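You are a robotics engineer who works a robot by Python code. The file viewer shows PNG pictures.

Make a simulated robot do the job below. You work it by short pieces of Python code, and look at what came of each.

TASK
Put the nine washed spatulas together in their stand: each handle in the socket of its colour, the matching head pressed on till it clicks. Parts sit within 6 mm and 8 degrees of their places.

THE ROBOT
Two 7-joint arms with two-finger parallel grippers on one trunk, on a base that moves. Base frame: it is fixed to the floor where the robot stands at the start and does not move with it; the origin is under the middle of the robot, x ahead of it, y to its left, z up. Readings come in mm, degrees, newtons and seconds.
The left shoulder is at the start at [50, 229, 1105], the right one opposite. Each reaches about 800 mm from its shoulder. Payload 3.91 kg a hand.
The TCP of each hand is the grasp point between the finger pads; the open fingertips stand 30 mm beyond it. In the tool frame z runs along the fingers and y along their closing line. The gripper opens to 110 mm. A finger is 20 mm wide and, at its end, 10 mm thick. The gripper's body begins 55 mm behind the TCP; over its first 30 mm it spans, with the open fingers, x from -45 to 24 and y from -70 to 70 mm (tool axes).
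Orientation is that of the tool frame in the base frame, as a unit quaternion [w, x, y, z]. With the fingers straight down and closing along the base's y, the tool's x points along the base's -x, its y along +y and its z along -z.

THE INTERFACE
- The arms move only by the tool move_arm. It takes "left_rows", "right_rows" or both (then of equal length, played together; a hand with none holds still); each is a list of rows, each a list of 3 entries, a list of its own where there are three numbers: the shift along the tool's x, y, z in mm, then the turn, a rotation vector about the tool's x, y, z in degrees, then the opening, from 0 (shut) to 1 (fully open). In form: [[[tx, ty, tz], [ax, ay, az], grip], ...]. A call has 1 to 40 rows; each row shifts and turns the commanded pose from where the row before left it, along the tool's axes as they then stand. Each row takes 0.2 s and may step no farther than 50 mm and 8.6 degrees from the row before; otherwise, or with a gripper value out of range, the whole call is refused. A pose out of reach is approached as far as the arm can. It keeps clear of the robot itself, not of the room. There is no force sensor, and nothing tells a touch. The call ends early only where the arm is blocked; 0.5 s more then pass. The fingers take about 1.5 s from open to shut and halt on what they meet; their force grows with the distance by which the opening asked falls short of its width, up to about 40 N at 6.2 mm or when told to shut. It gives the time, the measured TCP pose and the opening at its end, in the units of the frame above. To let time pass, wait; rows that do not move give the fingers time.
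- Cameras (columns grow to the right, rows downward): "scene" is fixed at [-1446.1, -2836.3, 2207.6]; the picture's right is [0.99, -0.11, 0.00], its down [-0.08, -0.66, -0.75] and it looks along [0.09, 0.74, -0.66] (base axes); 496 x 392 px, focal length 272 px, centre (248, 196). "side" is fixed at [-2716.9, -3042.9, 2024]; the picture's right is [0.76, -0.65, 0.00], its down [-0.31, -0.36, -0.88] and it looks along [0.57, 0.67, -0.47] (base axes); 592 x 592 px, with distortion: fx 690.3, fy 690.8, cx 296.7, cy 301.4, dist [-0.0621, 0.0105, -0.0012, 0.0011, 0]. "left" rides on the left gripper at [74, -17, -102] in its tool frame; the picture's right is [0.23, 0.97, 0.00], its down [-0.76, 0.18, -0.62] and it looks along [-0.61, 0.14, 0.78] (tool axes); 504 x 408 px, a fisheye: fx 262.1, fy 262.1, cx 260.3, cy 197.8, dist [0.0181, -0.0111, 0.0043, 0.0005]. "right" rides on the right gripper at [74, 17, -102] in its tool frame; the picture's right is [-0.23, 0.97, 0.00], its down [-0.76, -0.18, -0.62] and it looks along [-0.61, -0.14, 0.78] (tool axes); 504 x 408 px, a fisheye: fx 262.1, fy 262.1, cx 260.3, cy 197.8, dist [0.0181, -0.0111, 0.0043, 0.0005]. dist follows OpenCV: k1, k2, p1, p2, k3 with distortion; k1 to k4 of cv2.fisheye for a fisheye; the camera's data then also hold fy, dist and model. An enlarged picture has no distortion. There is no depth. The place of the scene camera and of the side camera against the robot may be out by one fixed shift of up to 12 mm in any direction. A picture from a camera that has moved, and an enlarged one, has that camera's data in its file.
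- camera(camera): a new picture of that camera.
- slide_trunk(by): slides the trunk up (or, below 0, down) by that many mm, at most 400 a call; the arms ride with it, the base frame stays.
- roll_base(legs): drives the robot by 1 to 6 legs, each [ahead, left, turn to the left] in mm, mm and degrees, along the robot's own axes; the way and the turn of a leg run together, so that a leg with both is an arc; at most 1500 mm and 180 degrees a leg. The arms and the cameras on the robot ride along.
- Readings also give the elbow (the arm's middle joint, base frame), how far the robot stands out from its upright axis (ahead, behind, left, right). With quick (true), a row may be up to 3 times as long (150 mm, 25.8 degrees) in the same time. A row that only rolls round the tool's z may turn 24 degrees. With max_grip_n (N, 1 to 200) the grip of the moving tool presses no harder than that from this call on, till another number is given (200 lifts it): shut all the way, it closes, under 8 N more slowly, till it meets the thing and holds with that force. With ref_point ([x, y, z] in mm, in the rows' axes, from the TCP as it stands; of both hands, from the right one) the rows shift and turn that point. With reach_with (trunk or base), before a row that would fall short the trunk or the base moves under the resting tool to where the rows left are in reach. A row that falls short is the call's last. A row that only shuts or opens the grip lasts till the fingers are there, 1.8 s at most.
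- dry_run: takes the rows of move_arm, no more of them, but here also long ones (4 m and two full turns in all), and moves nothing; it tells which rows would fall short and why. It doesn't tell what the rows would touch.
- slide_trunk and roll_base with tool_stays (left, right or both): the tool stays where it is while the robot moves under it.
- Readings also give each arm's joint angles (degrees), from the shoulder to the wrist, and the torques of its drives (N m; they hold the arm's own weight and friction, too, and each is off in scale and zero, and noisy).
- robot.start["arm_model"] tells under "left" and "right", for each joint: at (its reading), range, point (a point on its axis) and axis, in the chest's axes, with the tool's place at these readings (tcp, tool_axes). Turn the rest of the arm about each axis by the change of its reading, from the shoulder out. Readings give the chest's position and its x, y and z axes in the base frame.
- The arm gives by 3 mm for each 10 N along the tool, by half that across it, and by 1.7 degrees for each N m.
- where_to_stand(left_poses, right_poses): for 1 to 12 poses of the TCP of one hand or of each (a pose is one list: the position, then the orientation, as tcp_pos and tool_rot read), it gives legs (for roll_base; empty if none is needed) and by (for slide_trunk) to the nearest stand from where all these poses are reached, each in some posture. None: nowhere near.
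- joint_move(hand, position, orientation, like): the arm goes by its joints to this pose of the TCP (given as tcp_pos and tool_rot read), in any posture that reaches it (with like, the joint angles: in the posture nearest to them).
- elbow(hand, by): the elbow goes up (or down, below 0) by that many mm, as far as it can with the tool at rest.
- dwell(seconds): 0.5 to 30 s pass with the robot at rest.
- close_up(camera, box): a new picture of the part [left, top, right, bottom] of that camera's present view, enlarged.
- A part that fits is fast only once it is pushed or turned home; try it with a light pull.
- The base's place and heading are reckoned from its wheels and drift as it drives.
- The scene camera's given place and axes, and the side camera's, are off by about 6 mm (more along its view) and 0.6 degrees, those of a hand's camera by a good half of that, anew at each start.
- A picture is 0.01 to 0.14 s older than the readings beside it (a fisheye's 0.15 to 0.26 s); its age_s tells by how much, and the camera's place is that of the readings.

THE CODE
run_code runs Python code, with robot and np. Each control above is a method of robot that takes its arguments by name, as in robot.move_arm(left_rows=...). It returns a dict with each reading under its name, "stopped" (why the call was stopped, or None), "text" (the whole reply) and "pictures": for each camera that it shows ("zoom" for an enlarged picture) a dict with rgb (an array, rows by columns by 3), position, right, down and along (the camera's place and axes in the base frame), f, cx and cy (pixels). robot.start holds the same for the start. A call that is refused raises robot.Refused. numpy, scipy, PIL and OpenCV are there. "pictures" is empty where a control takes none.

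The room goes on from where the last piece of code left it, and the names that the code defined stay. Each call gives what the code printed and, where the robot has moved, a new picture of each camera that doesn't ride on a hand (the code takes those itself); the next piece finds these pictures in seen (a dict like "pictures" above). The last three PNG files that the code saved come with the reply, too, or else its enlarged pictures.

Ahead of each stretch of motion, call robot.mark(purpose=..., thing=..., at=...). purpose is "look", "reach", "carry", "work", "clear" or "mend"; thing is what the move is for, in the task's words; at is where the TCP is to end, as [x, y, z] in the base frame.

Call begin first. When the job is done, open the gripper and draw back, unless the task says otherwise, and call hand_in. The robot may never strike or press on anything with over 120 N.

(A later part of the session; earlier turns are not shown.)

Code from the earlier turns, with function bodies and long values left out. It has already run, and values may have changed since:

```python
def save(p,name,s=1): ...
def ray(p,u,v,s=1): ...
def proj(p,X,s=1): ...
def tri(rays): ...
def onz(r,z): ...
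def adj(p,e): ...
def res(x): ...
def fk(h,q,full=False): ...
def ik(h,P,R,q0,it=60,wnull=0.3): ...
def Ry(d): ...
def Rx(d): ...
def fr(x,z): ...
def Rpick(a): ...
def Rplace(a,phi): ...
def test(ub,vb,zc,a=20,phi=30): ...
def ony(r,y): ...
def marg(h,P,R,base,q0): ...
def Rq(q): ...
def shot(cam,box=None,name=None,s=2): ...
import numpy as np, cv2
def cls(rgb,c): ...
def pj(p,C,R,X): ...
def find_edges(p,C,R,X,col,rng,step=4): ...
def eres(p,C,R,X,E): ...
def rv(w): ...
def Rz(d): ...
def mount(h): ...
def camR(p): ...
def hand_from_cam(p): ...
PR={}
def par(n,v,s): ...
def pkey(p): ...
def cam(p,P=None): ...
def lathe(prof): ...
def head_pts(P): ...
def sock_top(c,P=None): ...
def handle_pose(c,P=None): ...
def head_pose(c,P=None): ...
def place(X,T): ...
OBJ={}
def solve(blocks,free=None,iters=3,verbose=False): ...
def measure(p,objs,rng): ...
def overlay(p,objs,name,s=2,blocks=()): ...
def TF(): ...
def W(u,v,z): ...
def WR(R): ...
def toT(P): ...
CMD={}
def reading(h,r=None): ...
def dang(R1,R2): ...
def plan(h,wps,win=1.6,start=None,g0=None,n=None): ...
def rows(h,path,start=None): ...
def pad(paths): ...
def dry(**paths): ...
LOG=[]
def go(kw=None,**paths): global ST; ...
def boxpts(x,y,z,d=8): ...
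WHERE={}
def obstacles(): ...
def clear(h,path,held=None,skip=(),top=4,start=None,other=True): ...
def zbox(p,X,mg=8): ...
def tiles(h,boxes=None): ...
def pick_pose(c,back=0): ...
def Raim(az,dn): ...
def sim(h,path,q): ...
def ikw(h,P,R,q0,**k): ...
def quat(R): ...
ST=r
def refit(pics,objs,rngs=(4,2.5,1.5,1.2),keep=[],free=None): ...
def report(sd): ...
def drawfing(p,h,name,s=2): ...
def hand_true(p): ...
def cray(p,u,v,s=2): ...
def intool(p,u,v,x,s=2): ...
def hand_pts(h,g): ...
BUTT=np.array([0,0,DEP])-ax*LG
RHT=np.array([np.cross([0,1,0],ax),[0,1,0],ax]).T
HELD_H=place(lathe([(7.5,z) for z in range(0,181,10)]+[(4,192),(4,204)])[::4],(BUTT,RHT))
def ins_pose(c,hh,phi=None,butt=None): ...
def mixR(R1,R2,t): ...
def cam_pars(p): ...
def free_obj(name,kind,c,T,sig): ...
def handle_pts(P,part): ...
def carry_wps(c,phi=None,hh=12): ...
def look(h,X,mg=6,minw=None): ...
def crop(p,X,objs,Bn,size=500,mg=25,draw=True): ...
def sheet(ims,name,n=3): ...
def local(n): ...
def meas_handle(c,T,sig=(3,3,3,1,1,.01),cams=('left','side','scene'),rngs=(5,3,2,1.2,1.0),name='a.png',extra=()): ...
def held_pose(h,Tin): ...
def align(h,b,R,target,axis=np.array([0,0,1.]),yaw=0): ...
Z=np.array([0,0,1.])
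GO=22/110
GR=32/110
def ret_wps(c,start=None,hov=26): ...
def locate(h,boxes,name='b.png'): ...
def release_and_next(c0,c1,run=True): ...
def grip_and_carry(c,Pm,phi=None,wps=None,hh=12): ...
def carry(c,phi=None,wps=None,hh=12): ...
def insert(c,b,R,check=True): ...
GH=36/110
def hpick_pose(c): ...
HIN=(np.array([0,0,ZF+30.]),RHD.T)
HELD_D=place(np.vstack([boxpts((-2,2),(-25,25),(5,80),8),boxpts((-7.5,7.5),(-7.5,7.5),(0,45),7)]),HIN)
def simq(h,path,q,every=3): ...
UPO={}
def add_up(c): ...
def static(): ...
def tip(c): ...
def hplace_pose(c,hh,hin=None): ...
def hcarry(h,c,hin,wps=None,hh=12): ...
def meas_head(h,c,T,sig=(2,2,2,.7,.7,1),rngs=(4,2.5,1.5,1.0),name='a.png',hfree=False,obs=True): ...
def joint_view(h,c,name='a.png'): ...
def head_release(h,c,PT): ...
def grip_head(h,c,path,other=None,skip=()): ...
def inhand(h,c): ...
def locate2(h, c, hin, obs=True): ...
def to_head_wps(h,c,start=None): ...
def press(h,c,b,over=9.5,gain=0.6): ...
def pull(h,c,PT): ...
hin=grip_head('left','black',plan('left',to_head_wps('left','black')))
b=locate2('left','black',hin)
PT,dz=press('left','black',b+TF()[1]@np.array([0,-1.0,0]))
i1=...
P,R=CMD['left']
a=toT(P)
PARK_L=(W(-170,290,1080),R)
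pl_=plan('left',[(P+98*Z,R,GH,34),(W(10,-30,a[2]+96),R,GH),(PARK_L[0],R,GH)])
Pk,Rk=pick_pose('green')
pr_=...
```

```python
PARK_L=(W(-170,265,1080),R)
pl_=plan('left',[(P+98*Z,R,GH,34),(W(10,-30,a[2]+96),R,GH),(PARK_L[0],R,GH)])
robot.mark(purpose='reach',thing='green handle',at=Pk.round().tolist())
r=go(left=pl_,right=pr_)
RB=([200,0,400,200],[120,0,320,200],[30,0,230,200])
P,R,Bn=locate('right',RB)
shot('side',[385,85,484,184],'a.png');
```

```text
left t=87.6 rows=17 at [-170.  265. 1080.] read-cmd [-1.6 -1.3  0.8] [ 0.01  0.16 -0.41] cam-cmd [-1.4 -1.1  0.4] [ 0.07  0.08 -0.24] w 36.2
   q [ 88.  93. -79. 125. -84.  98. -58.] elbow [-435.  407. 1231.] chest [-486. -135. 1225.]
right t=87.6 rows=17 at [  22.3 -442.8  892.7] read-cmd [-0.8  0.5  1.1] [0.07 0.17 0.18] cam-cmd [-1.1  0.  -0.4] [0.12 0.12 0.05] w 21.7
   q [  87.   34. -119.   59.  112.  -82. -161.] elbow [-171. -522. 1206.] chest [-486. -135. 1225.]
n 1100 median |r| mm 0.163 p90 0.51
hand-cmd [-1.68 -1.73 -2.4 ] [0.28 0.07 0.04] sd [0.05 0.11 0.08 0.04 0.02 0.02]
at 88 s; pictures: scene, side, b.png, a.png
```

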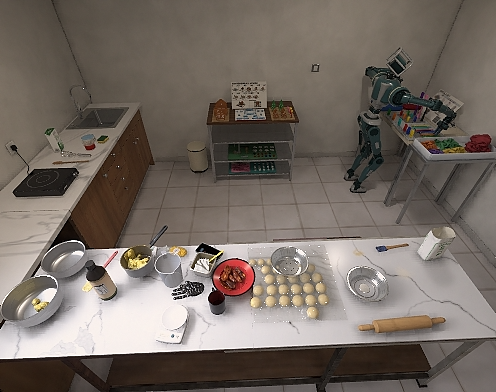

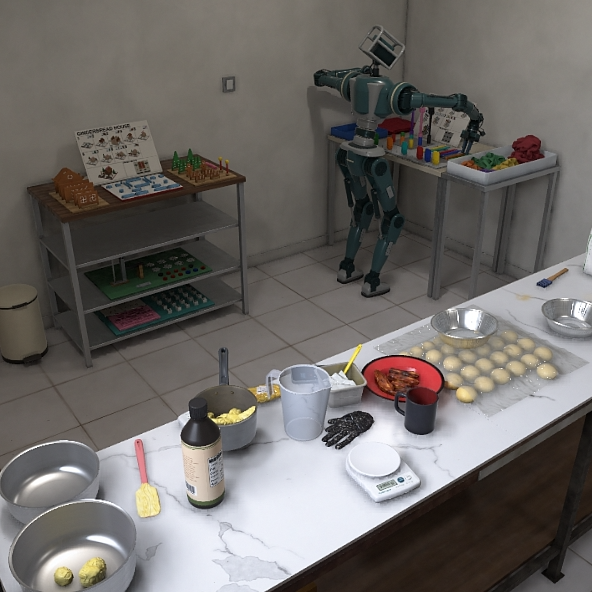

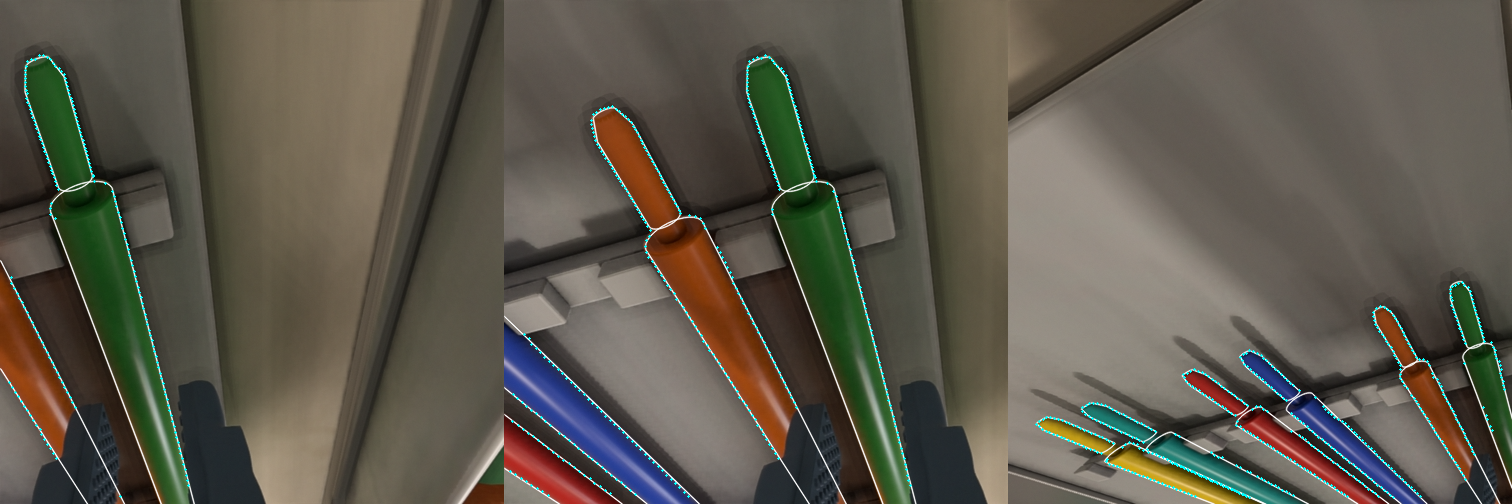

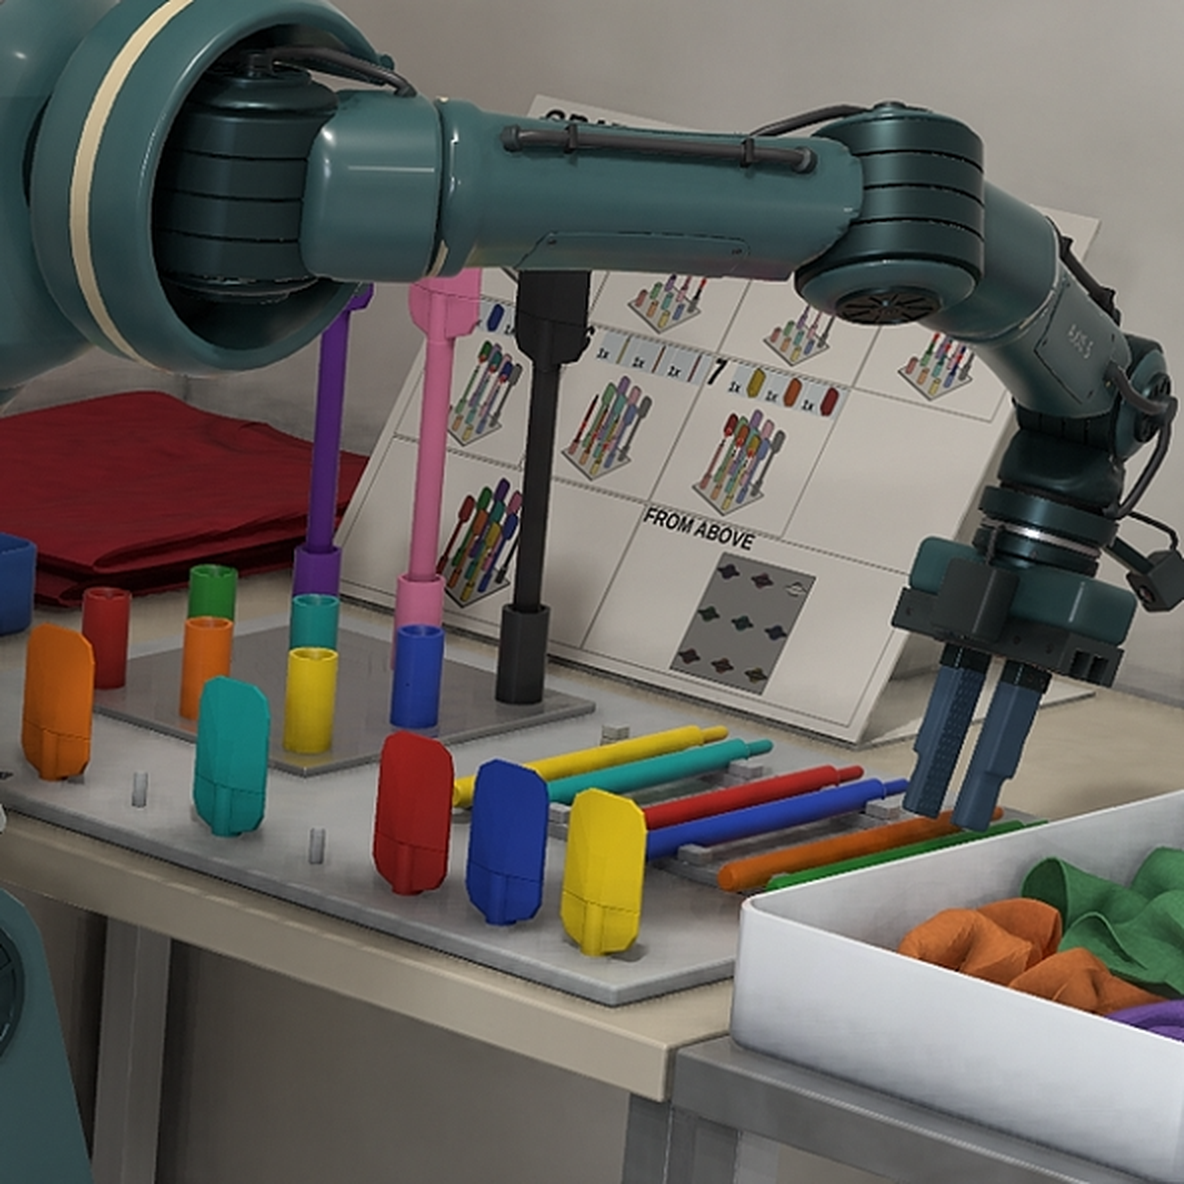

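```python
def meas_handle2(c,T):
    return meas_handle(c,T,sig=(0.8,1.6,2,.25,.3,.01),cams=('side','scene'))
def carry(c,phi=None,wps=None,hh=12):
    wp=wps or carry_wps(c,phi,hh);wp[0]=(CMD['right'][0]+35*Z,)+tuple(wp[0][1:])
    car=plan('right',wp);m=clear('right',car,HELD_H,top=9)
    d=robot.dry_run(right_rows=rows('right',car))['text'];print(d)
    assert m>4 and 'short' not in d
    robot.mark(purpose='carry',thing=c+' handle',at=ins_pose(c,-50,phi)[0].round().tolist())
    r=go(right=car)
    T=held_pose('right',(BUTT,RHT));dv=((LOG[-1][3][0]+LOG[-1][4][0])/2-CMD['right'][0])*0.5
    return meas_handle2(c,(T[0]+dv,T[1]))
b,R=grip_and_carry('green',P)
```

```text
right t=89.1 rows=4 at [  23.6 -441.4  868.6] read-cmd [ 0.2 -0.4  1.1] [ 0.12 -0.06 -0.18] cam-cmd [-0.5 -0.4  2.5] [ 0.05  0.04 -0.27] w 13.5
   q [  84.   32. -118.   55.  112.  -80. -162.] elbow [-167. -513. 1189.] chest [-486. -134. 1225.]
right clearance: fing-h_orange 4@2, fing-tray 9@1, held-sock_green 12@19, held-tray 13@1, held-h_orange 15@1, body-bin 25@1, held-sock_yellow 28@13, body-cloth 29@1, held-h_blue 32@6 of 19
every row is in reach
right t=93.3 rows=19 at [ -18.3   71.7 1031.6] read-cmd [ 0.1 -0.5  1.2] [0.22 0.14 0.24] cam-cmd [1.  0.3 1.3] [0.35 0.2  0.16] w 13.5
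   q [  90.  -13. -114.   90.   14.  -71.  -71.] elbow [-137. -279. 1218.] chest [-486. -135. 1225.]
n 6251 median |r| mm 0.213 p90 0.85
green butt-socket [ 0.47  0.71 11.27] tilt u,v [ 0.15 -0.04] sd [0.57 0.63 0.45 0.22 0.23] edges [46, 23]
at 93 s; pictures: scene, side, a.png
```

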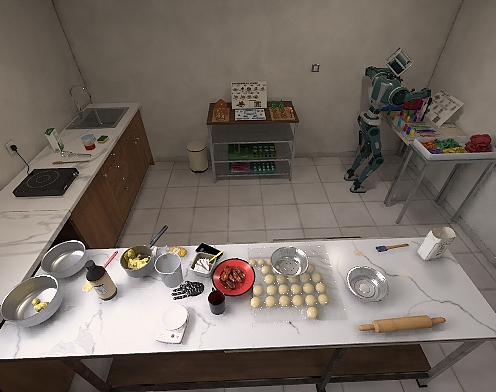

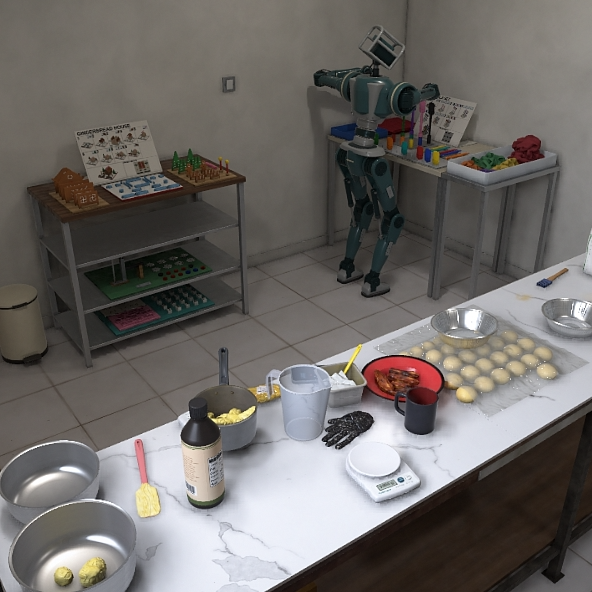

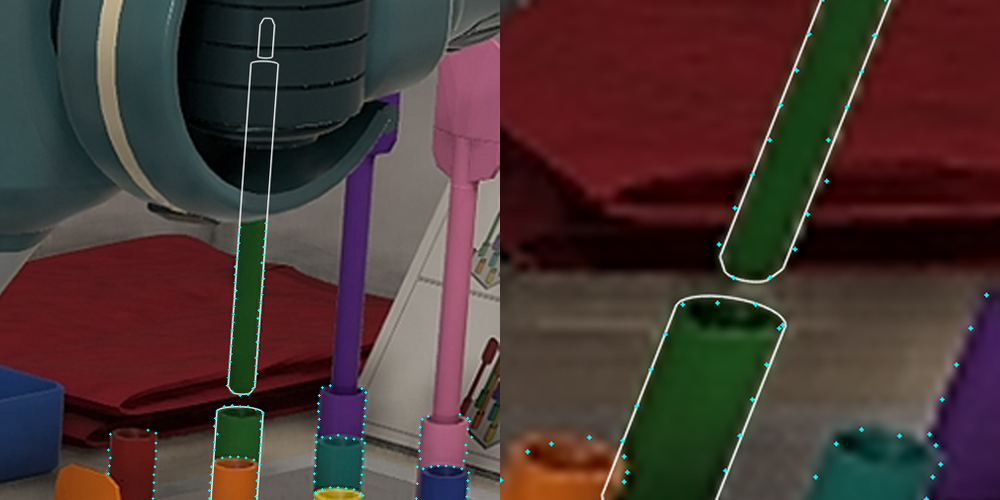

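```python
def slipcheck(c):
    p=shot('right',[185,10,335,160]);P,R=hand_true(p)
    ob,pose=free_obj('f_slip','h',c,(P+R@BUTT,R@RHT),[1]*6)
    C,Rc=cam(p);out=[]
    for o in ob:
        E=find_edges(p,C,Rc,OBJ[o][0](PR),c,3)
        if E is not None: rr,z=eres(p,C,Rc,OBJ[o][0](PR),E);out+=list(rr*z/p['f'])
    e=np.percentile(np.abs(out),80);print('own camera: 80%% of edges within %.1f mm'%e,len(out));overlay(p,ob,'c.png',1);return e
assert slipcheck('green')<1.8
insert('green',b,R)
r=release_and_next('green','teal')
RB=([200,0,400,200],[330,0,503,173],[60,0,260,200])
P,R,Bn=locate('right',RB)
b2,R2=meas_handle('green',(sock_top('green')-50*Z,np.eye(3)),sig=(.5,.5,3,.5,.5,.01),cams=('side','scene'))
```

```text
own camera: 80% of edges within 0.6 mm 157
right t=95.2 rows=7 at [-19.   71.2 967.3] read-cmd [-0.8 -0.5  4.4] [ 0.07 -0.01  0.19] cam-cmd [-1.5  0.9  4.6] [ 0.17 -0.05  0.09] w 13.5
   q [  79.  -13. -116.   84.    4.  -70.  -70.] elbow [-147. -277. 1162.] chest [-488. -136. 1227.]
right clearance: fing-h_teal 8@17, fing-h_yellow 8@17, fing-tray 31@17, fing-h_red 36@17, fing-h_purple 56@1, body-sock_red 57@1 of 17
right clearance: fing-h_teal 8@15, fing-h_yellow 8@15 of 15
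every row is in reach
right t=95.8 rows=1 at [-19.   71.2 967.3] read-cmd [-0.4 -0.4  1.5] [ 0.15 -0.09  0.09] cam-cmd [-0.5  1.3 -0.9] [ 0.21 -0.02  0.08] w 31.4
   q [  78.  -13. -117.   83.    4.  -70.  -70.] elbow [-149. -277. 1160.] chest [-488. -136. 1228.]
right t=99.5 rows=17 at [  22.3 -250.5  892.7] read-cmd [ 0.3 -1.  -0.4] [-0.05  0.28  0.09] cam-cmd [ 1.1 -0.5  0.5] [-0.18  0.27  0.09] w 22.2
   q [  80.   14. -104.   55.  104.  -86. -141.] elbow [-137. -424. 1170.] chest [-487. -136. 1227.]
n 1054 median |r| mm 0.179 p90 0.47
hand-cmd [ 0.63  0.09 -0.85] [-0.28  0.54  0.1 ] sd [0.05 0.08 0.05 0.04 0.02 0.02]
n 6257 median |r| mm 0.208 p90 0.83
green butt-socket [ -0.49   0.11 -53.11] tilt u,v [-0.22 -0.15] sd [0.38 0.4  1.01 0.32 0.32] edges [49, 23]
at 100 s; pictures: scene, side, c.png, b.png, a.png
```

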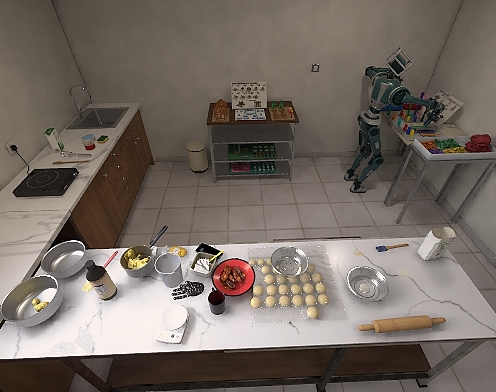

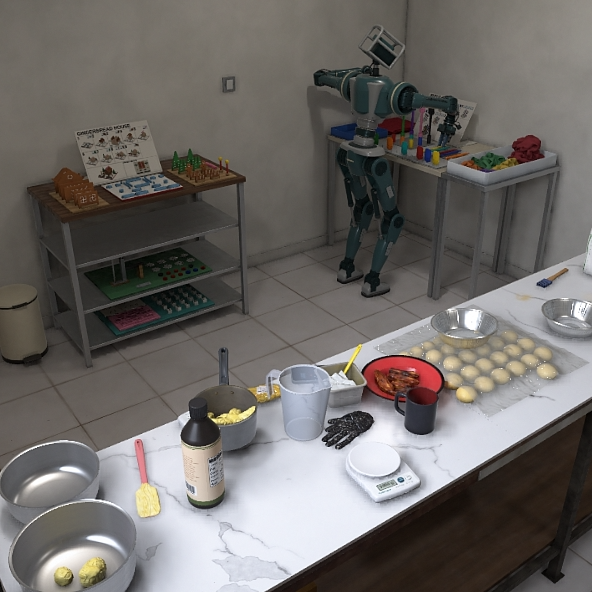

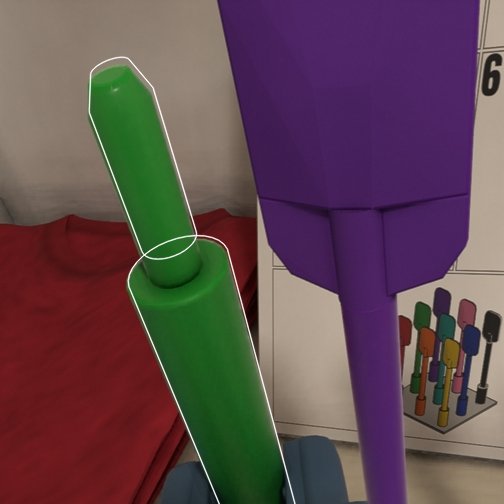

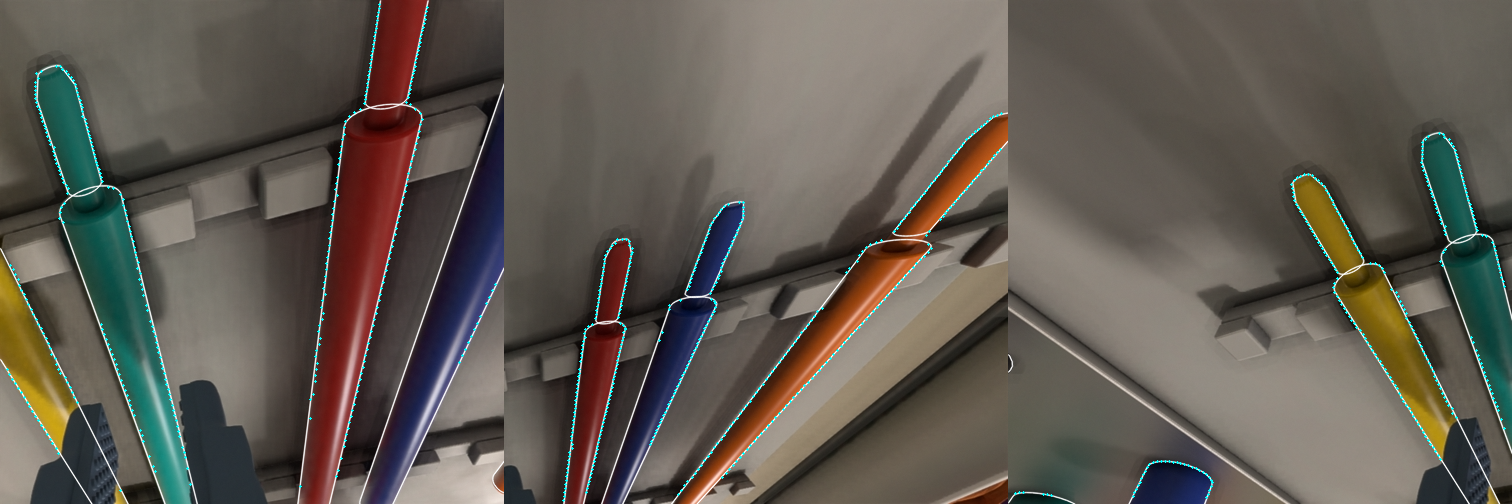

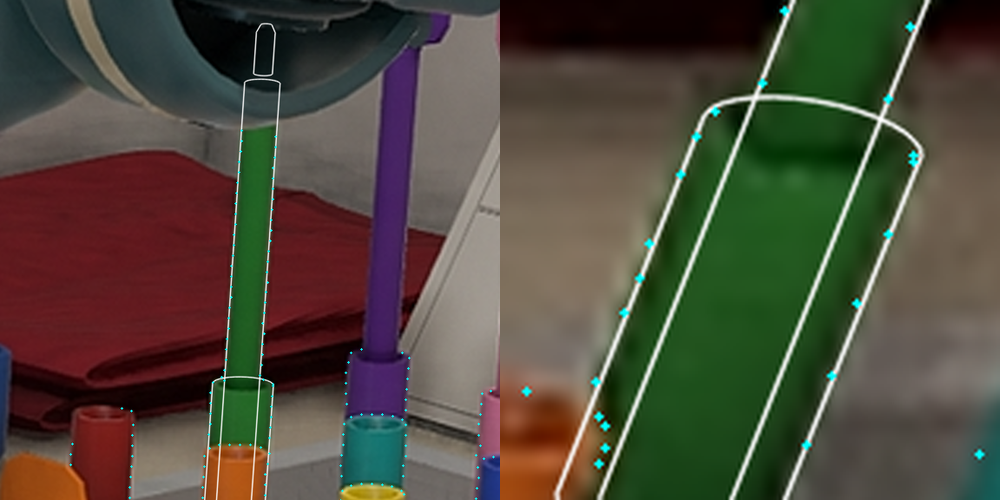

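```python
add_up('green')
b,R=grip_and_carry('teal',P);e=slipcheck('teal')
```

```text
right t=101.0 rows=4 at [  21.8 -250.6  867.3] read-cmd [-0.6 -0.5  0.5] [-0.05  0.28  0.09] cam-cmd [-0.3  0.2  0.4] [-0.18  0.18 -0.04] w 13.6
   q [  78.   13. -107.   52.  106.  -84. -143.] elbow [-136. -413. 1158.] chest [-486. -135. 1225.]
right clearance: fing-h_yellow 7@2, fing-tray 8@1, held-sock_teal 12@17, held-tray 12@1, held-h_yellow 17@1, held-sock_yellow 27@12, fing-h_red 36@1, held-sock_blue 37@13, held-sock_orange 45@14 of 17
every row is in reach
right t=105.0 rows=17 at [ -18.3   -8.5 1031.6] read-cmd [ 1.2 -0.4  0.3] [-0.    0.17 -0.06] cam-cmd [ 1.8 -0.  -0.2] [0.2  0.14 0.02] w 13.6
   q [  90.    2. -113.  106.    8.  -74.  -72.] elbow [-125. -356. 1212.] chest [-485. -136. 1224.]
n 6246 median |r| mm 0.219 p90 0.86
teal butt-socket [ 1.23  0.38 12.68] tilt u,v [-0.14  0.11] sd [0.56 0.61 0.45 0.21 0.23] edges [47, 23]
own camera: 80% of edges within 1.0 mm 135
at 105 s; pictures: scene, side, a.png, c.png
```

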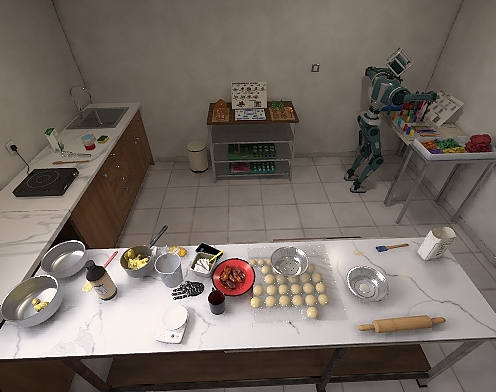

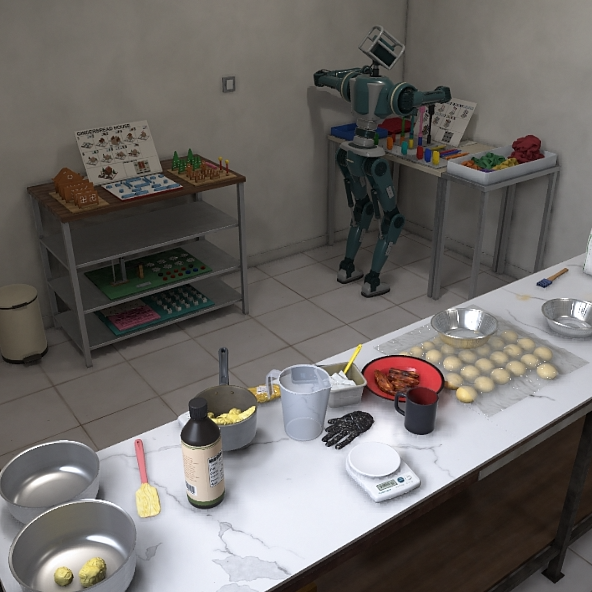

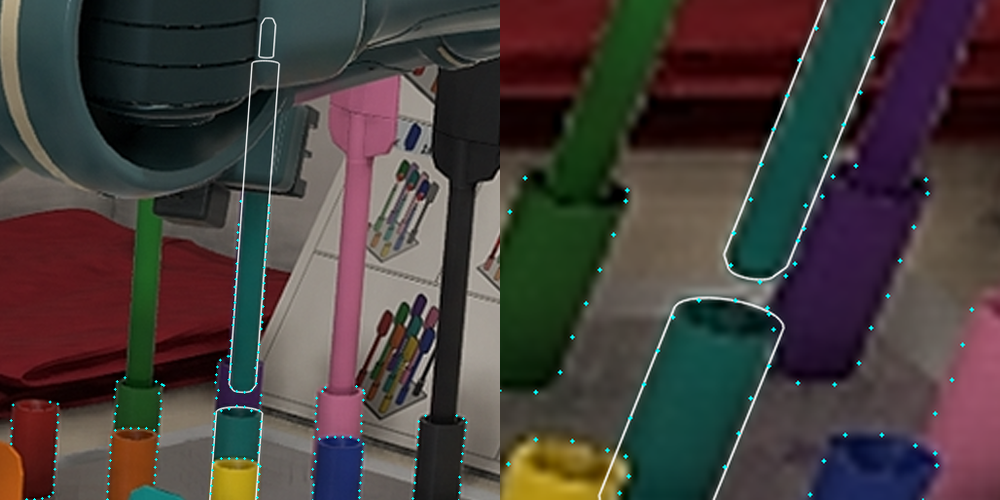

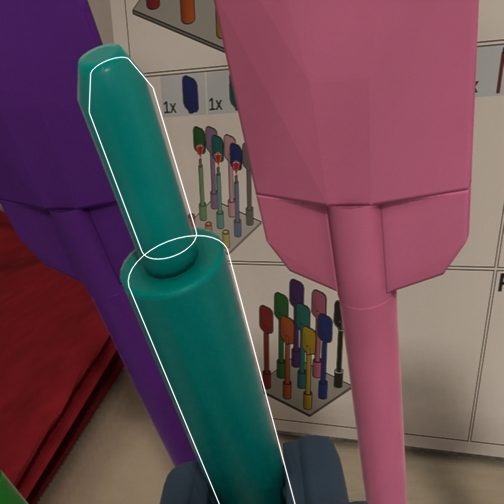

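```python
insert('teal',b,R)
r=release_and_next('teal','blue');add_up('teal')
P,R,Bn=locate('right',RB)
assert np.linalg.norm(P-CMD['right'][0])<4
b,R=grip_and_carry('blue',P);e=slipcheck('blue')
```

```text
right t=106.7 rows=7 at [-19.  -9. 966.] read-cmd [ 0.3 -0.6  3.1] [ 0.07 -0.51  0.  ] cam-cmd [-0.3 -0.6  3. ] [ 0.19 -0.42 -0.05] w 13.6
   q [  82.    0. -119.   99.   -0.  -72.  -67.] elbow [-132. -349. 1174.] chest [-488. -134. 1227.]
right clearance: fing-h_blue 8@17, fing-h_red 8@17, fing-tray 31@17, fing-h_orange 37@17, fing-h_green 46@1, body-sock_yellow 56@1 of 17
right clearance: fing-h_blue 8@15, fing-h_red 8@15 of 15
every row is in reach
right t=107.5 rows=1 at [-19.  -9. 966.] read-cmd [-0.6 -1.3 -0.2] [ 0.13  0.08 -0.03] cam-cmd [ 0.7 -0.2 -1. ] [ 0.21  0.16 -0.19] w 31.5
   q [  82.    0. -119.   99.   -0.  -72.  -66.] elbow [-131. -348. 1174.] chest [-486. -135. 1226.]
right t=111.3 rows=17 at [  22.3 -346.7  892.7] read-cmd [ 0.9 -0.9 -0.2] [-0.09  0.31 -0.14] cam-cmd [ 1.  -0.5 -0.1] [-0.16  0.26 -0.28] w 22.2
   q [  86.   26. -115.   60.  111.  -82. -150.] elbow [-149. -481. 1198.] chest [-486. -134. 1226.]
n 828 median |r| mm 0.122 p90 0.38
hand-cmd [-0.05 -1.   -0.66] [-0.33  0.36 -0.22] sd [0.06 0.1  0.06 0.04 0.02 0.02]
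right t=113.0 rows=4 at [  22.4 -345.9  867.2] read-cmd [ 0.3 -1.5  0. ] [-0.12  0.19 -0.25] cam-cmd [ 0.3  0.6 -0.6] [-0.08  0.23 -0.26] w 13.8
   q [  84.   24. -117.   58.  112.  -80. -151.] elbow [-149. -474. 1181.] chest [-487. -134. 1224.]
right clearance: fing-h_red 6@2, fing-tray 8@1, held-tray 12@1, held-sock_blue 12@17, held-h_red 16@1, fing-h_orange 37@1, held-sock_yellow 45@14, held-h_orange 50@1, fing-h_teal 51@17 of 17
every row is in reach
right t=116.8 rows=17 at [ -18.3  -88.8 1031.6] read-cmd [ 1.   0.9 -0.1] [-0.03  0.16 -0.22] cam-cmd [ 0.3  0.9 -0.8] [ 0.11  0.4  -0.18] w 13.8
   q [  90.   17. -115.  118.    3.  -72.  -72.] elbow [-134. -437. 1215.] chest [-487. -134. 1224.]
n 6254 median |r| mm 0.209 p90 0.84
blue butt-socket [-0.45  1.76 10.85] tilt u,v [-0.01 -0.04] sd [0.56 0.61 0.42 0.21 0.23] edges [55, 24]
own camera: 80% of edges within 0.9 mm 159
at 117 s; pictures: scene, side, b.png, a.png, c.png
```

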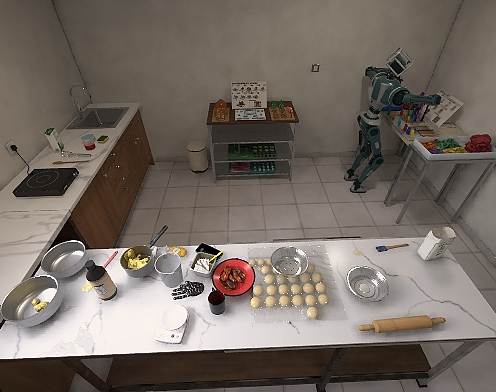

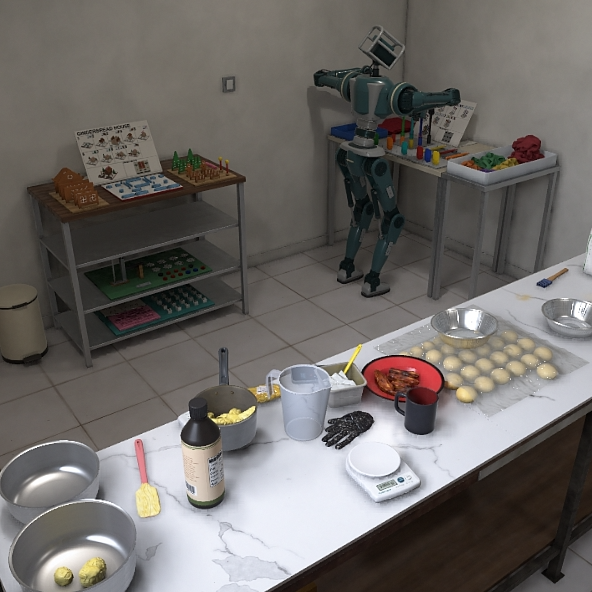

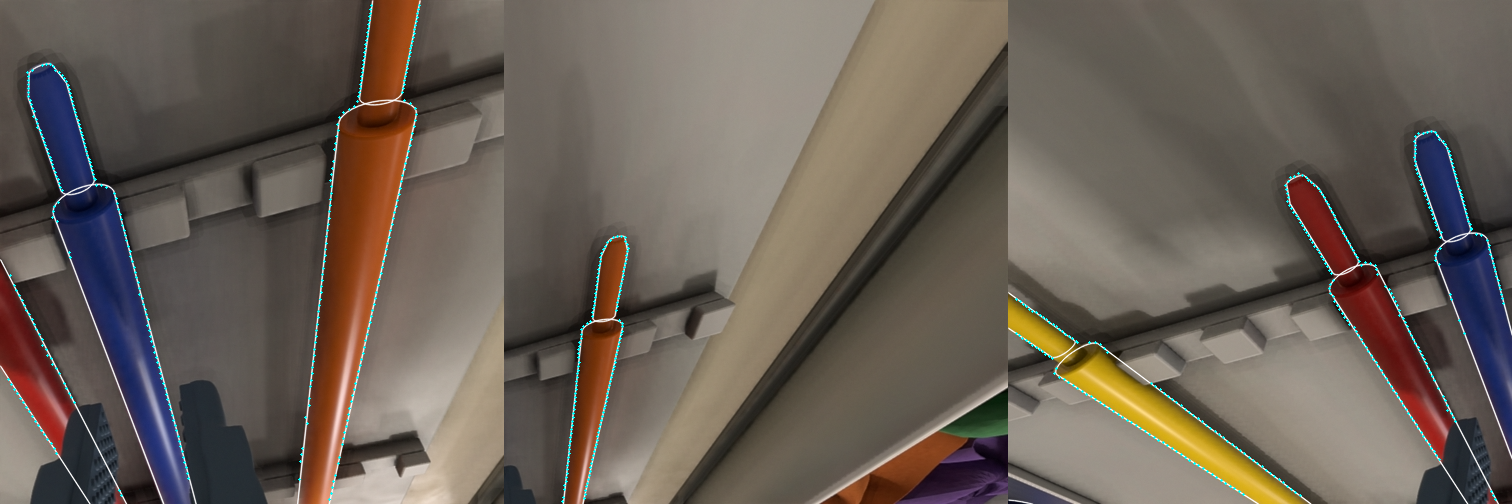

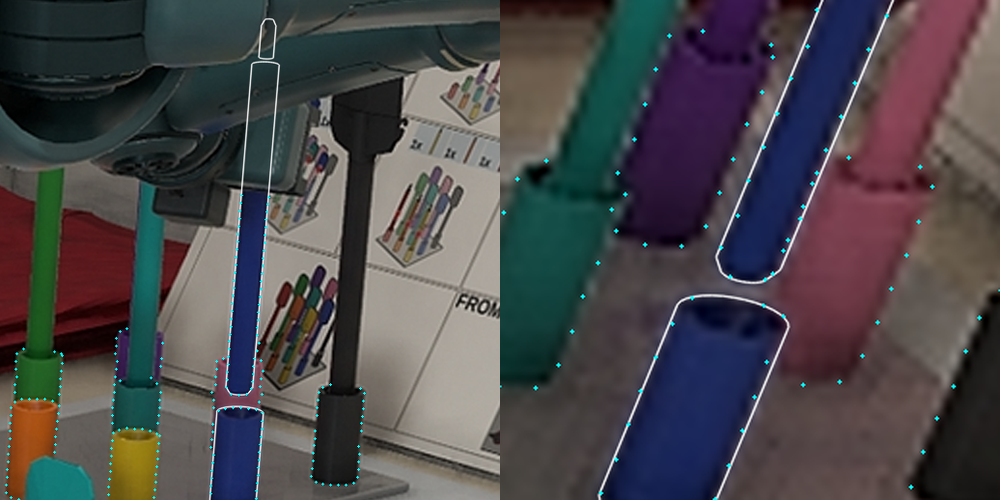

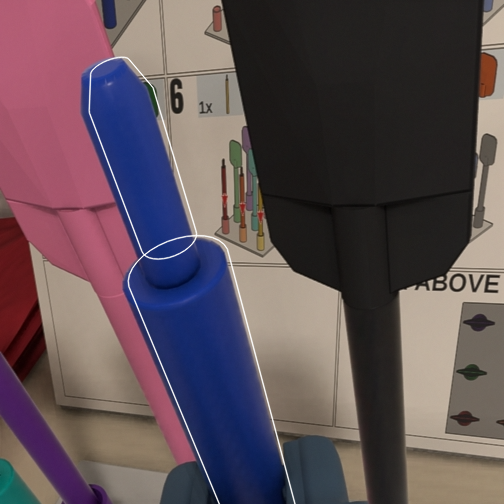

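```python
insert('blue',b,R);WHERE['h_blue']='stand';add_up('blue')
def place_to_head_wps(c):
    P,R=CMD['right'];d=R[:,2]*[1,1,0];d/=np.linalg.norm(d);Pd,Rd=hpick_pose(c);a=toT(P-55*d);b=toT(Pd)
    return [(P-55*d+8*Z,R,GR,32),(W(a[0]*0.45+b[0]*0.55+15,a[1]*0.45+b[1]*0.55,1005),mixR(R,Rd,0.55),GH),(Pd+92*Z,Rd,GH),(Pd+25*Z,Rd,28/110,30),(Pd,Rd,24/110,18)]
path=plan('right',place_to_head_wps('blue'),g0=GR)
clear('right',path,top=8);q=simq('right',path,ST['right_joint angles'],2)
Pd,Rd=hpick_pose('blue');Ph,Rh=hplace_pose('blue',12)
p2=plan('right',[(Pd+44*Z,Rd),(Ph,Rh)],start=(Pd,Rd));q=simq('right',p2,q,3)
dry(right=path+p2+[(Ph-45*Z,Rh,0)])
```

```text
right t=118.7 rows=7 at [-17.9 -90.1 967.8] read-cmd [0.4 1.3 2.8] [ 0.09 -0.16 -0.05] cam-cmd [-0.5  1.6  1.9] [ 0.17  0.08 -0.14] w 13.8
   q [  82.   15. -120.  111.   -7.  -71.  -68.] elbow [-137. -428. 1175.] chest [-487. -135. 1227.]
right clearance: fing-h_blue 4@1, fing-d_blue 4@23, fing-tray 12@23, body-d_blue 16@23, body-d_red 16@23, body-d_yellow 23@23, fing-d_red 31@17, fing-d_yellow 31@23 of 23
2 [  75.   21. -115.  119.  -12.  -76.  -76.] 0 0 25
4 [  66.   25. -106.  127.   -9.  -85.  -78.] 0 0 17
6 [ 59.  27. -96. 132.  -3. -95. -75.] 0 0 12
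8 [  55.   29.  -87.  136.    6. -105.  -70.] 0 0 8
10 [  54.   31.  -80.  139.   18. -113.  -59.] 0 0 2
12 [  57.   35.  -77.  141.   34. -114.  -44.] 0 0 1
14 [  62.   43.  -80.  143.   48. -108.  -28.] 0 0 1
16 [  65.   53.  -82.  143.   60. -100.  -19.] 0 0 1
18 [ 65.  64. -82. 143.  69. -91. -16.] 0 0 1
20 [ 59.  66. -87. 139.  63. -83. -16.] 0 0 5
22 [ 54.  64. -89. 134.  56. -79. -17.] 0 0 10
23 [ 52.  64. -89. 134.  55. -78. -17.] 0 0 10
3 [ 61.  58. -84. 136.  67. -88. -13.] 0 0 8
6 [ 76.  39. -85. 122.  79. -93.  -8.] 0 0 22
9 [ 88.  21. -88. 101.  89. -92. -10.] 0 0 23
12 [ 97.   4. -90.  73.  96. -93. -20.] 0 0 22
13 [ 98.   1. -90.  69.  97. -93. -22.] 0 0 22
every row is in reach
at 119 s; pictures: scene, side
```

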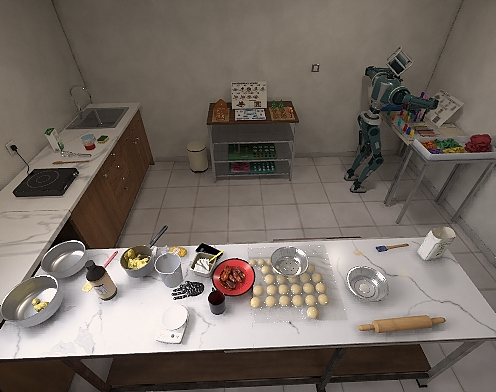

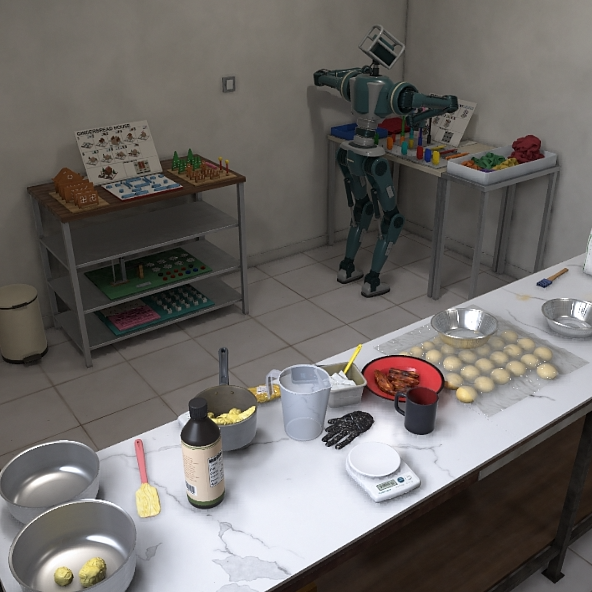

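```python
def place_to_head_wps(c):
    P,R=CMD['right'];d=R[:,2]*[1,1,0];d/=np.linalg.norm(d);Pd,Rd=hpick_pose(c);a=toT(P-50*d);b=toT(Pd)
    return [(P-50*d+6*Z,R,GR,32),(W(min(a[0],-85),-235,975),mixR(R,Rd,0.6),GH),(Pd+88*Z+TF()[1]@[40,20,0],Rd,GH),(Pd+80*Z,Rd,GH,25)]
path=plan('right',place_to_head_wps('blue'),g0=GR)
m=clear('right',path[2:],start=path[1][:2],top=6);q=simq('right',path,ST['right_joint angles'],2)
t=dry(right=path)['text'];assert m>8 and 'short' not in t
P,R=CMD['right']
robot.mark(purpose='clear',thing='blue handle',at=path[2][0].round().tolist());go(right=[(P,R,GR)])
robot.mark(purpose='reach',thing='blue head',at=Pd.round().tolist());r=go(right=path)
P,R,Bn=locate('right',([360,70,495,225],[175,0,305,170],[275,0,475,200],[180,110,330,250],[380,150,500,270],[300,120,420,240]))
```

```text
right clearance: fing-d_blue 13@18, fing-d_red 21@17, fing-h_blue 25@1, fing-d_yellow 34@19, body-d_teal 64@1, body-d_orange 69@1 of 19
2 [  74.   21. -115.  118.  -12.  -76.  -75.] 0 0 26
4 [  66.   25. -106.  124.   -8.  -84.  -77.] 0 0 20
6 [ 60.  26. -96. 126.  -1. -92. -74.] 0 0 18
8 [ 56.  27. -87. 127.   7. -99. -69.] 0 0 16
10 [  54.   28.  -80.  127.   18. -105.  -61.] 0 0 10
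12 [  56.   31.  -76.  127.   31. -107.  -49.] 0 0 8
14 [  59.   38.  -76.  130.   45. -106.  -35.] 0 0 9
16 [  62.   47.  -77.  133.   59. -100.  -24.] 0 0 11
18 [ 63.  57. -78. 134.  70. -93. -18.] 0 0 10
20 [ 62.  66. -81. 141.  70. -88. -16.] 0 0 3
21 [ 61.  67. -82. 142.  69. -87. -16.] 0 0 2
every row is in reach
right t=119.2 rows=1 at [-17.9 -90.1 967.8] read-cmd [ 1.1  0.8 -0.1] [-0.01 -0.17 -0.12] cam-cmd [1.7 1.  0.7] [ 0.11  0.01 -0.11] w 31.9
   q [  82.   15. -120.  111.   -8.  -71.  -68.] elbow [-136. -428. 1174.] chest [-487. -135. 1227.]
right t=123.9 rows=21 at [-215.6 -359.   952.2] read-cmd [ 0.9 -0.7  0.6] [-0.25 -0.07  0.15] cam-cmd [ 0.9 -0.9  1.7] [-0.17 -0.16  0.1 ] w 35.9
   q [ 52.  66. -71. 142.  68. -91. -17.] elbow [-321. -642. 1142.] chest [-487. -135. 1225.]
n 480 median |r| mm 0.178 p90 0.57
hand-cmd [ 1.15 -0.04  1.23] [-0.19  0.01  0.18] sd [0.16 0.33 0.28 0.08 0.04 0.03]
at 124 s; pictures: scene, side, b.png
```

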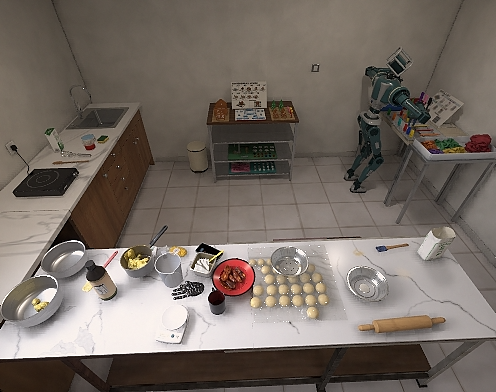

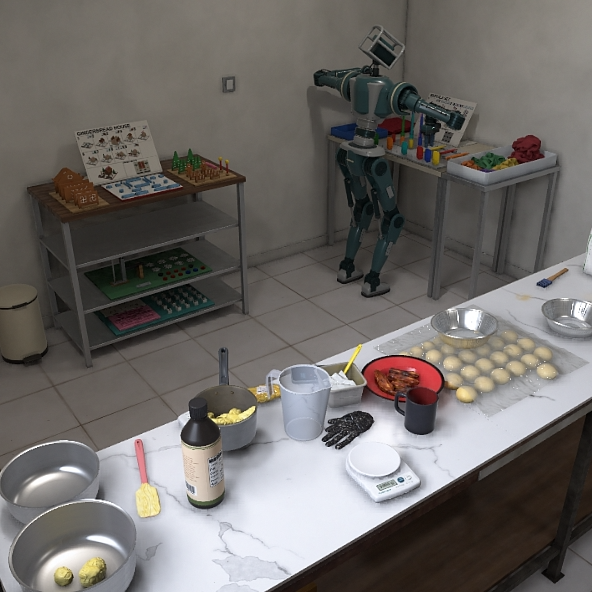

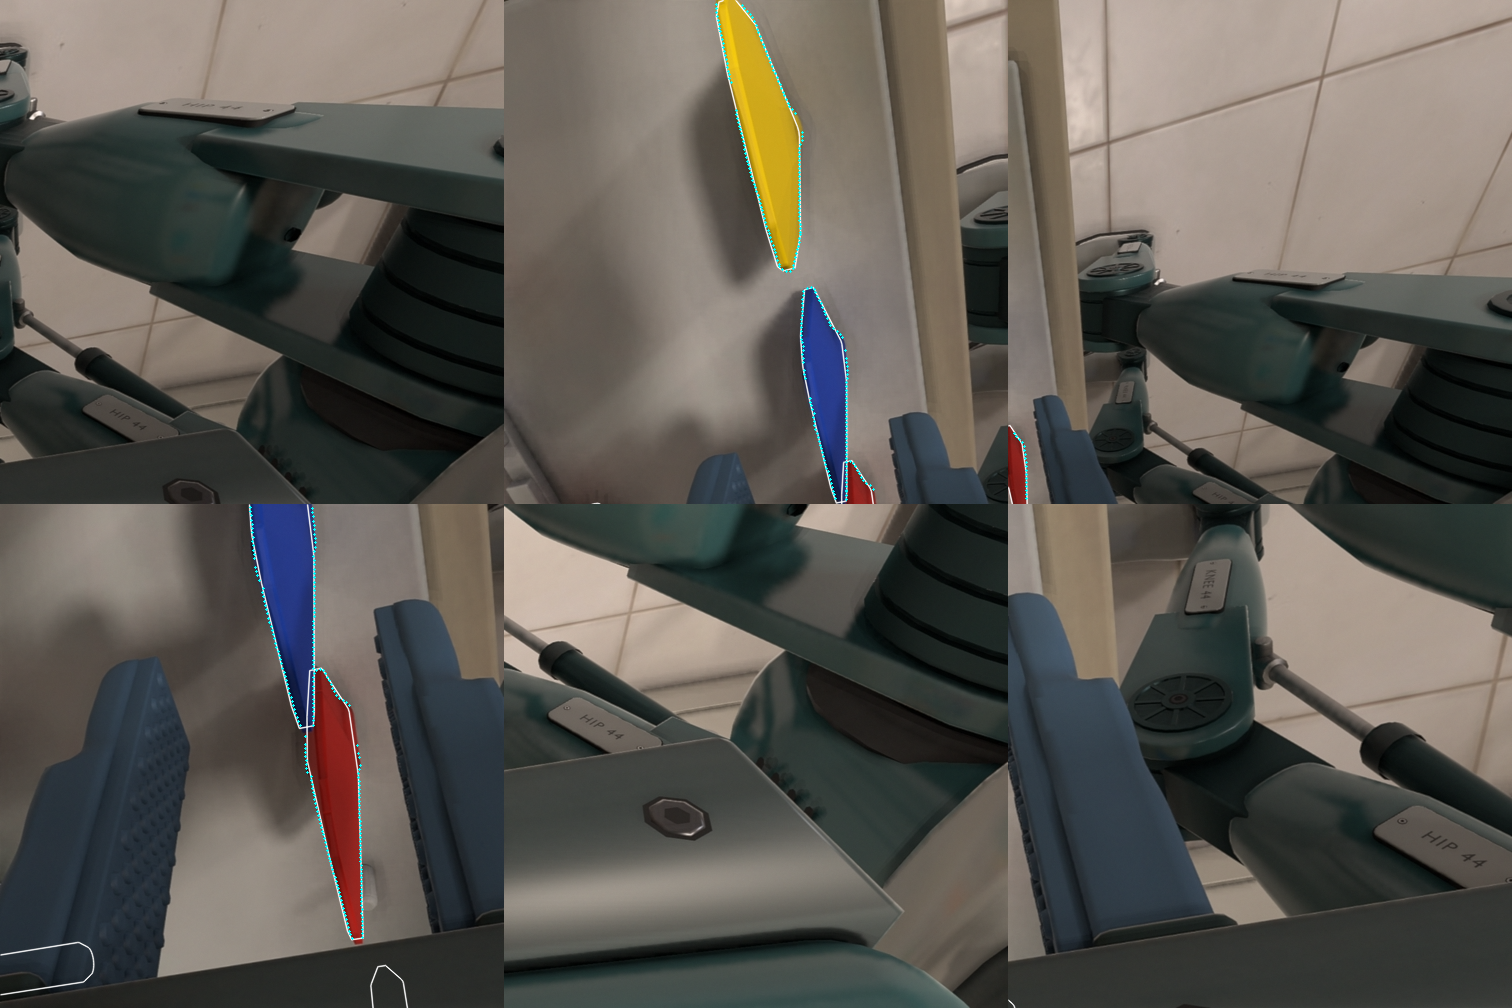

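```python
def inhand(h,c):
    WHERE['d_'+c]='hand'
    ps=[shot(h,b) for b in([10,70,145,225],[185,0,330,130],[30,0,230,200],[190,100,330,250],[60,130,200,260])]
    Bn,sd=refit(ps,static(),(4,2,1.2,1.0),free=local)
    P,R=hand_true(ps[0]);b,Rb=head_pose(c);hin=R.T@(b-P)
    print('hand-cmd',(P-CMD[h][0])@TF()[1],dang(CMD[h][1],R)@TF()[1],'sd',sd[pkey(ps[0])],'in hand',hin,dang(HIN[1],R.T@Rb))
    hin[1]=0.2 if h=='left' else -0.1
    ob,pose=free_obj('f_in_'+c,'d',c,(P+R@hin,Rb),[1]*6)
    sheet([overlay(p,static()+ob,None,1,Bn) for p in (ps[0],ps[2],ps[3])],'b.png');return hin
def hcarry(h,c,hin,wps=None,hh=12):
    P0,R0=CMD[h];Ph,Rh=hplace_pose(c,hh,hin);a=toT(P0);b=toT(Ph);dv=(b-a)*[1,1,0];n=dv/np.linalg.norm(dv)
    wp=wps or [(P0+44*Z,R0,0,22),(W(*(a+dv*0.42)[:2],b[2]-15),Rh,0),(Ph+14*Z-TF()[1]@n*45,Rh,0),(Ph,Rh,0,22)]
    path=plan(h,wp);m=clear(h,path[1:],HELD_D,top=6,start=path[0][:2])
    d=robot.dry_run(**{h+'_rows':rows(h,path)})['text'];print(d)
    assert m>6 and 'short' not in d
    robot.mark(purpose='carry',thing=c+' head',at=(Ph-(hh+24)*Z).round().tolist())
    return go(**{h:path})
def locate2(h,c,hin):
    t=tip(c)
    ps=[shot(h,b) for b in([200,0,400,200],[300,60,500,260],[40,20,240,220],[150,0,300,150],[200,100,330,240])]+[look('side',np.array([t+20*Z,t-200*Z])),look('scene',np.array([t+20*Z,t-200*Z]))]
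    Bn,sd=refit(ps,static(),(4,2.5,1.5,1.0),free=lambda n:local(n) or n=='up_'+c);P,R=hand_true(ps[0]);b=P+R@hin;t=tip(c)
    print('hand-cmd',(P-CMD[h][0])@TF()[1],dang(CMD[h][1],R)@TF()[1],'sd',sd[pkey(ps[0])][:3],'tip',(t-sock_top(c))@TF()[1],'head-tip',(b-t)@TF()[1])
    ob,pose=free_obj('f_in_'+c,'d',c,(b,R@HIN[1]),[1]*6);show=ob+UPO[c];X=np.array([t-40*Z,b+45*Z])
    sheet([overlay(ps[4],show,None,1,Bn)[:500,:500],overlay(ps[0],static(),None,1,Bn)[:500,:500],crop(ps[5],X,show,(),mg=12),crop(ps[6],X,show,(),mg=12)],'a.png',2);return b
Pd,Rd=hpick_pose('blue');Pd2=Pd-(P-CMD['right'][0])*0.7
hin=grip_head('right','blue',plan('right',[(Pd2+25*Z,Rd,28/110,30),(Pd2,Rd,24/110,18)],win=1.2))
r=hcarry('right','blue',hin)
b=locate2('right','blue',hin)
```

```text
right clearance: fing-d_blue 3@5, fing-tray 11@5, body-d_blue 15@5, body-d_red 15@5, body-d_yellow 23@5 of 5
right clearance: fing-tray 11@5 of 5
every row is in reach
right t=125.8 rows=6 at [-216.5 -359.   871.3] read-cmd [ 0.2 -1.  -0.2] [-0.25 -0.07 -0.01] cam-cmd [ 0.6 -0.3 -0.1] [-0.08 -0.2  -0.2 ] w 14.0
   q [ 42.  64. -78. 134.  53. -82. -19.] elbow [-330. -633. 1117.] chest [-487. -135. 1225.]
n 580 median |r| mm 0.111 p90 0.43
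hand-cmd [-0.44 -0.82 -0.59] [-0.31  0.25 -0.31] sd [0.05 0.1  0.1  0.04 0.03 0.02] in hand [-1.02 -1.42 40.54] [ 0.25 -0.31  0.02]
right clearance: held-d_red 3@3, held-h_blue 9@14, fing-d_red 12@3, held-tray 13@1, held-d_yellow 16@1, fing-h_blue 21@14 of 14
every row is in reach
Traceback (most recent call last):
  File "code56", line 28, in <module>
    r=hcarry('right','blue',hin)
  File "code56", line 16, in hcarry
    assert m>6 and 'short' not in d
           ^^^^^^^^^^^^^^^^^^^^^^^^
AssertionError
at 126 s; pictures: scene, side, b.png
```

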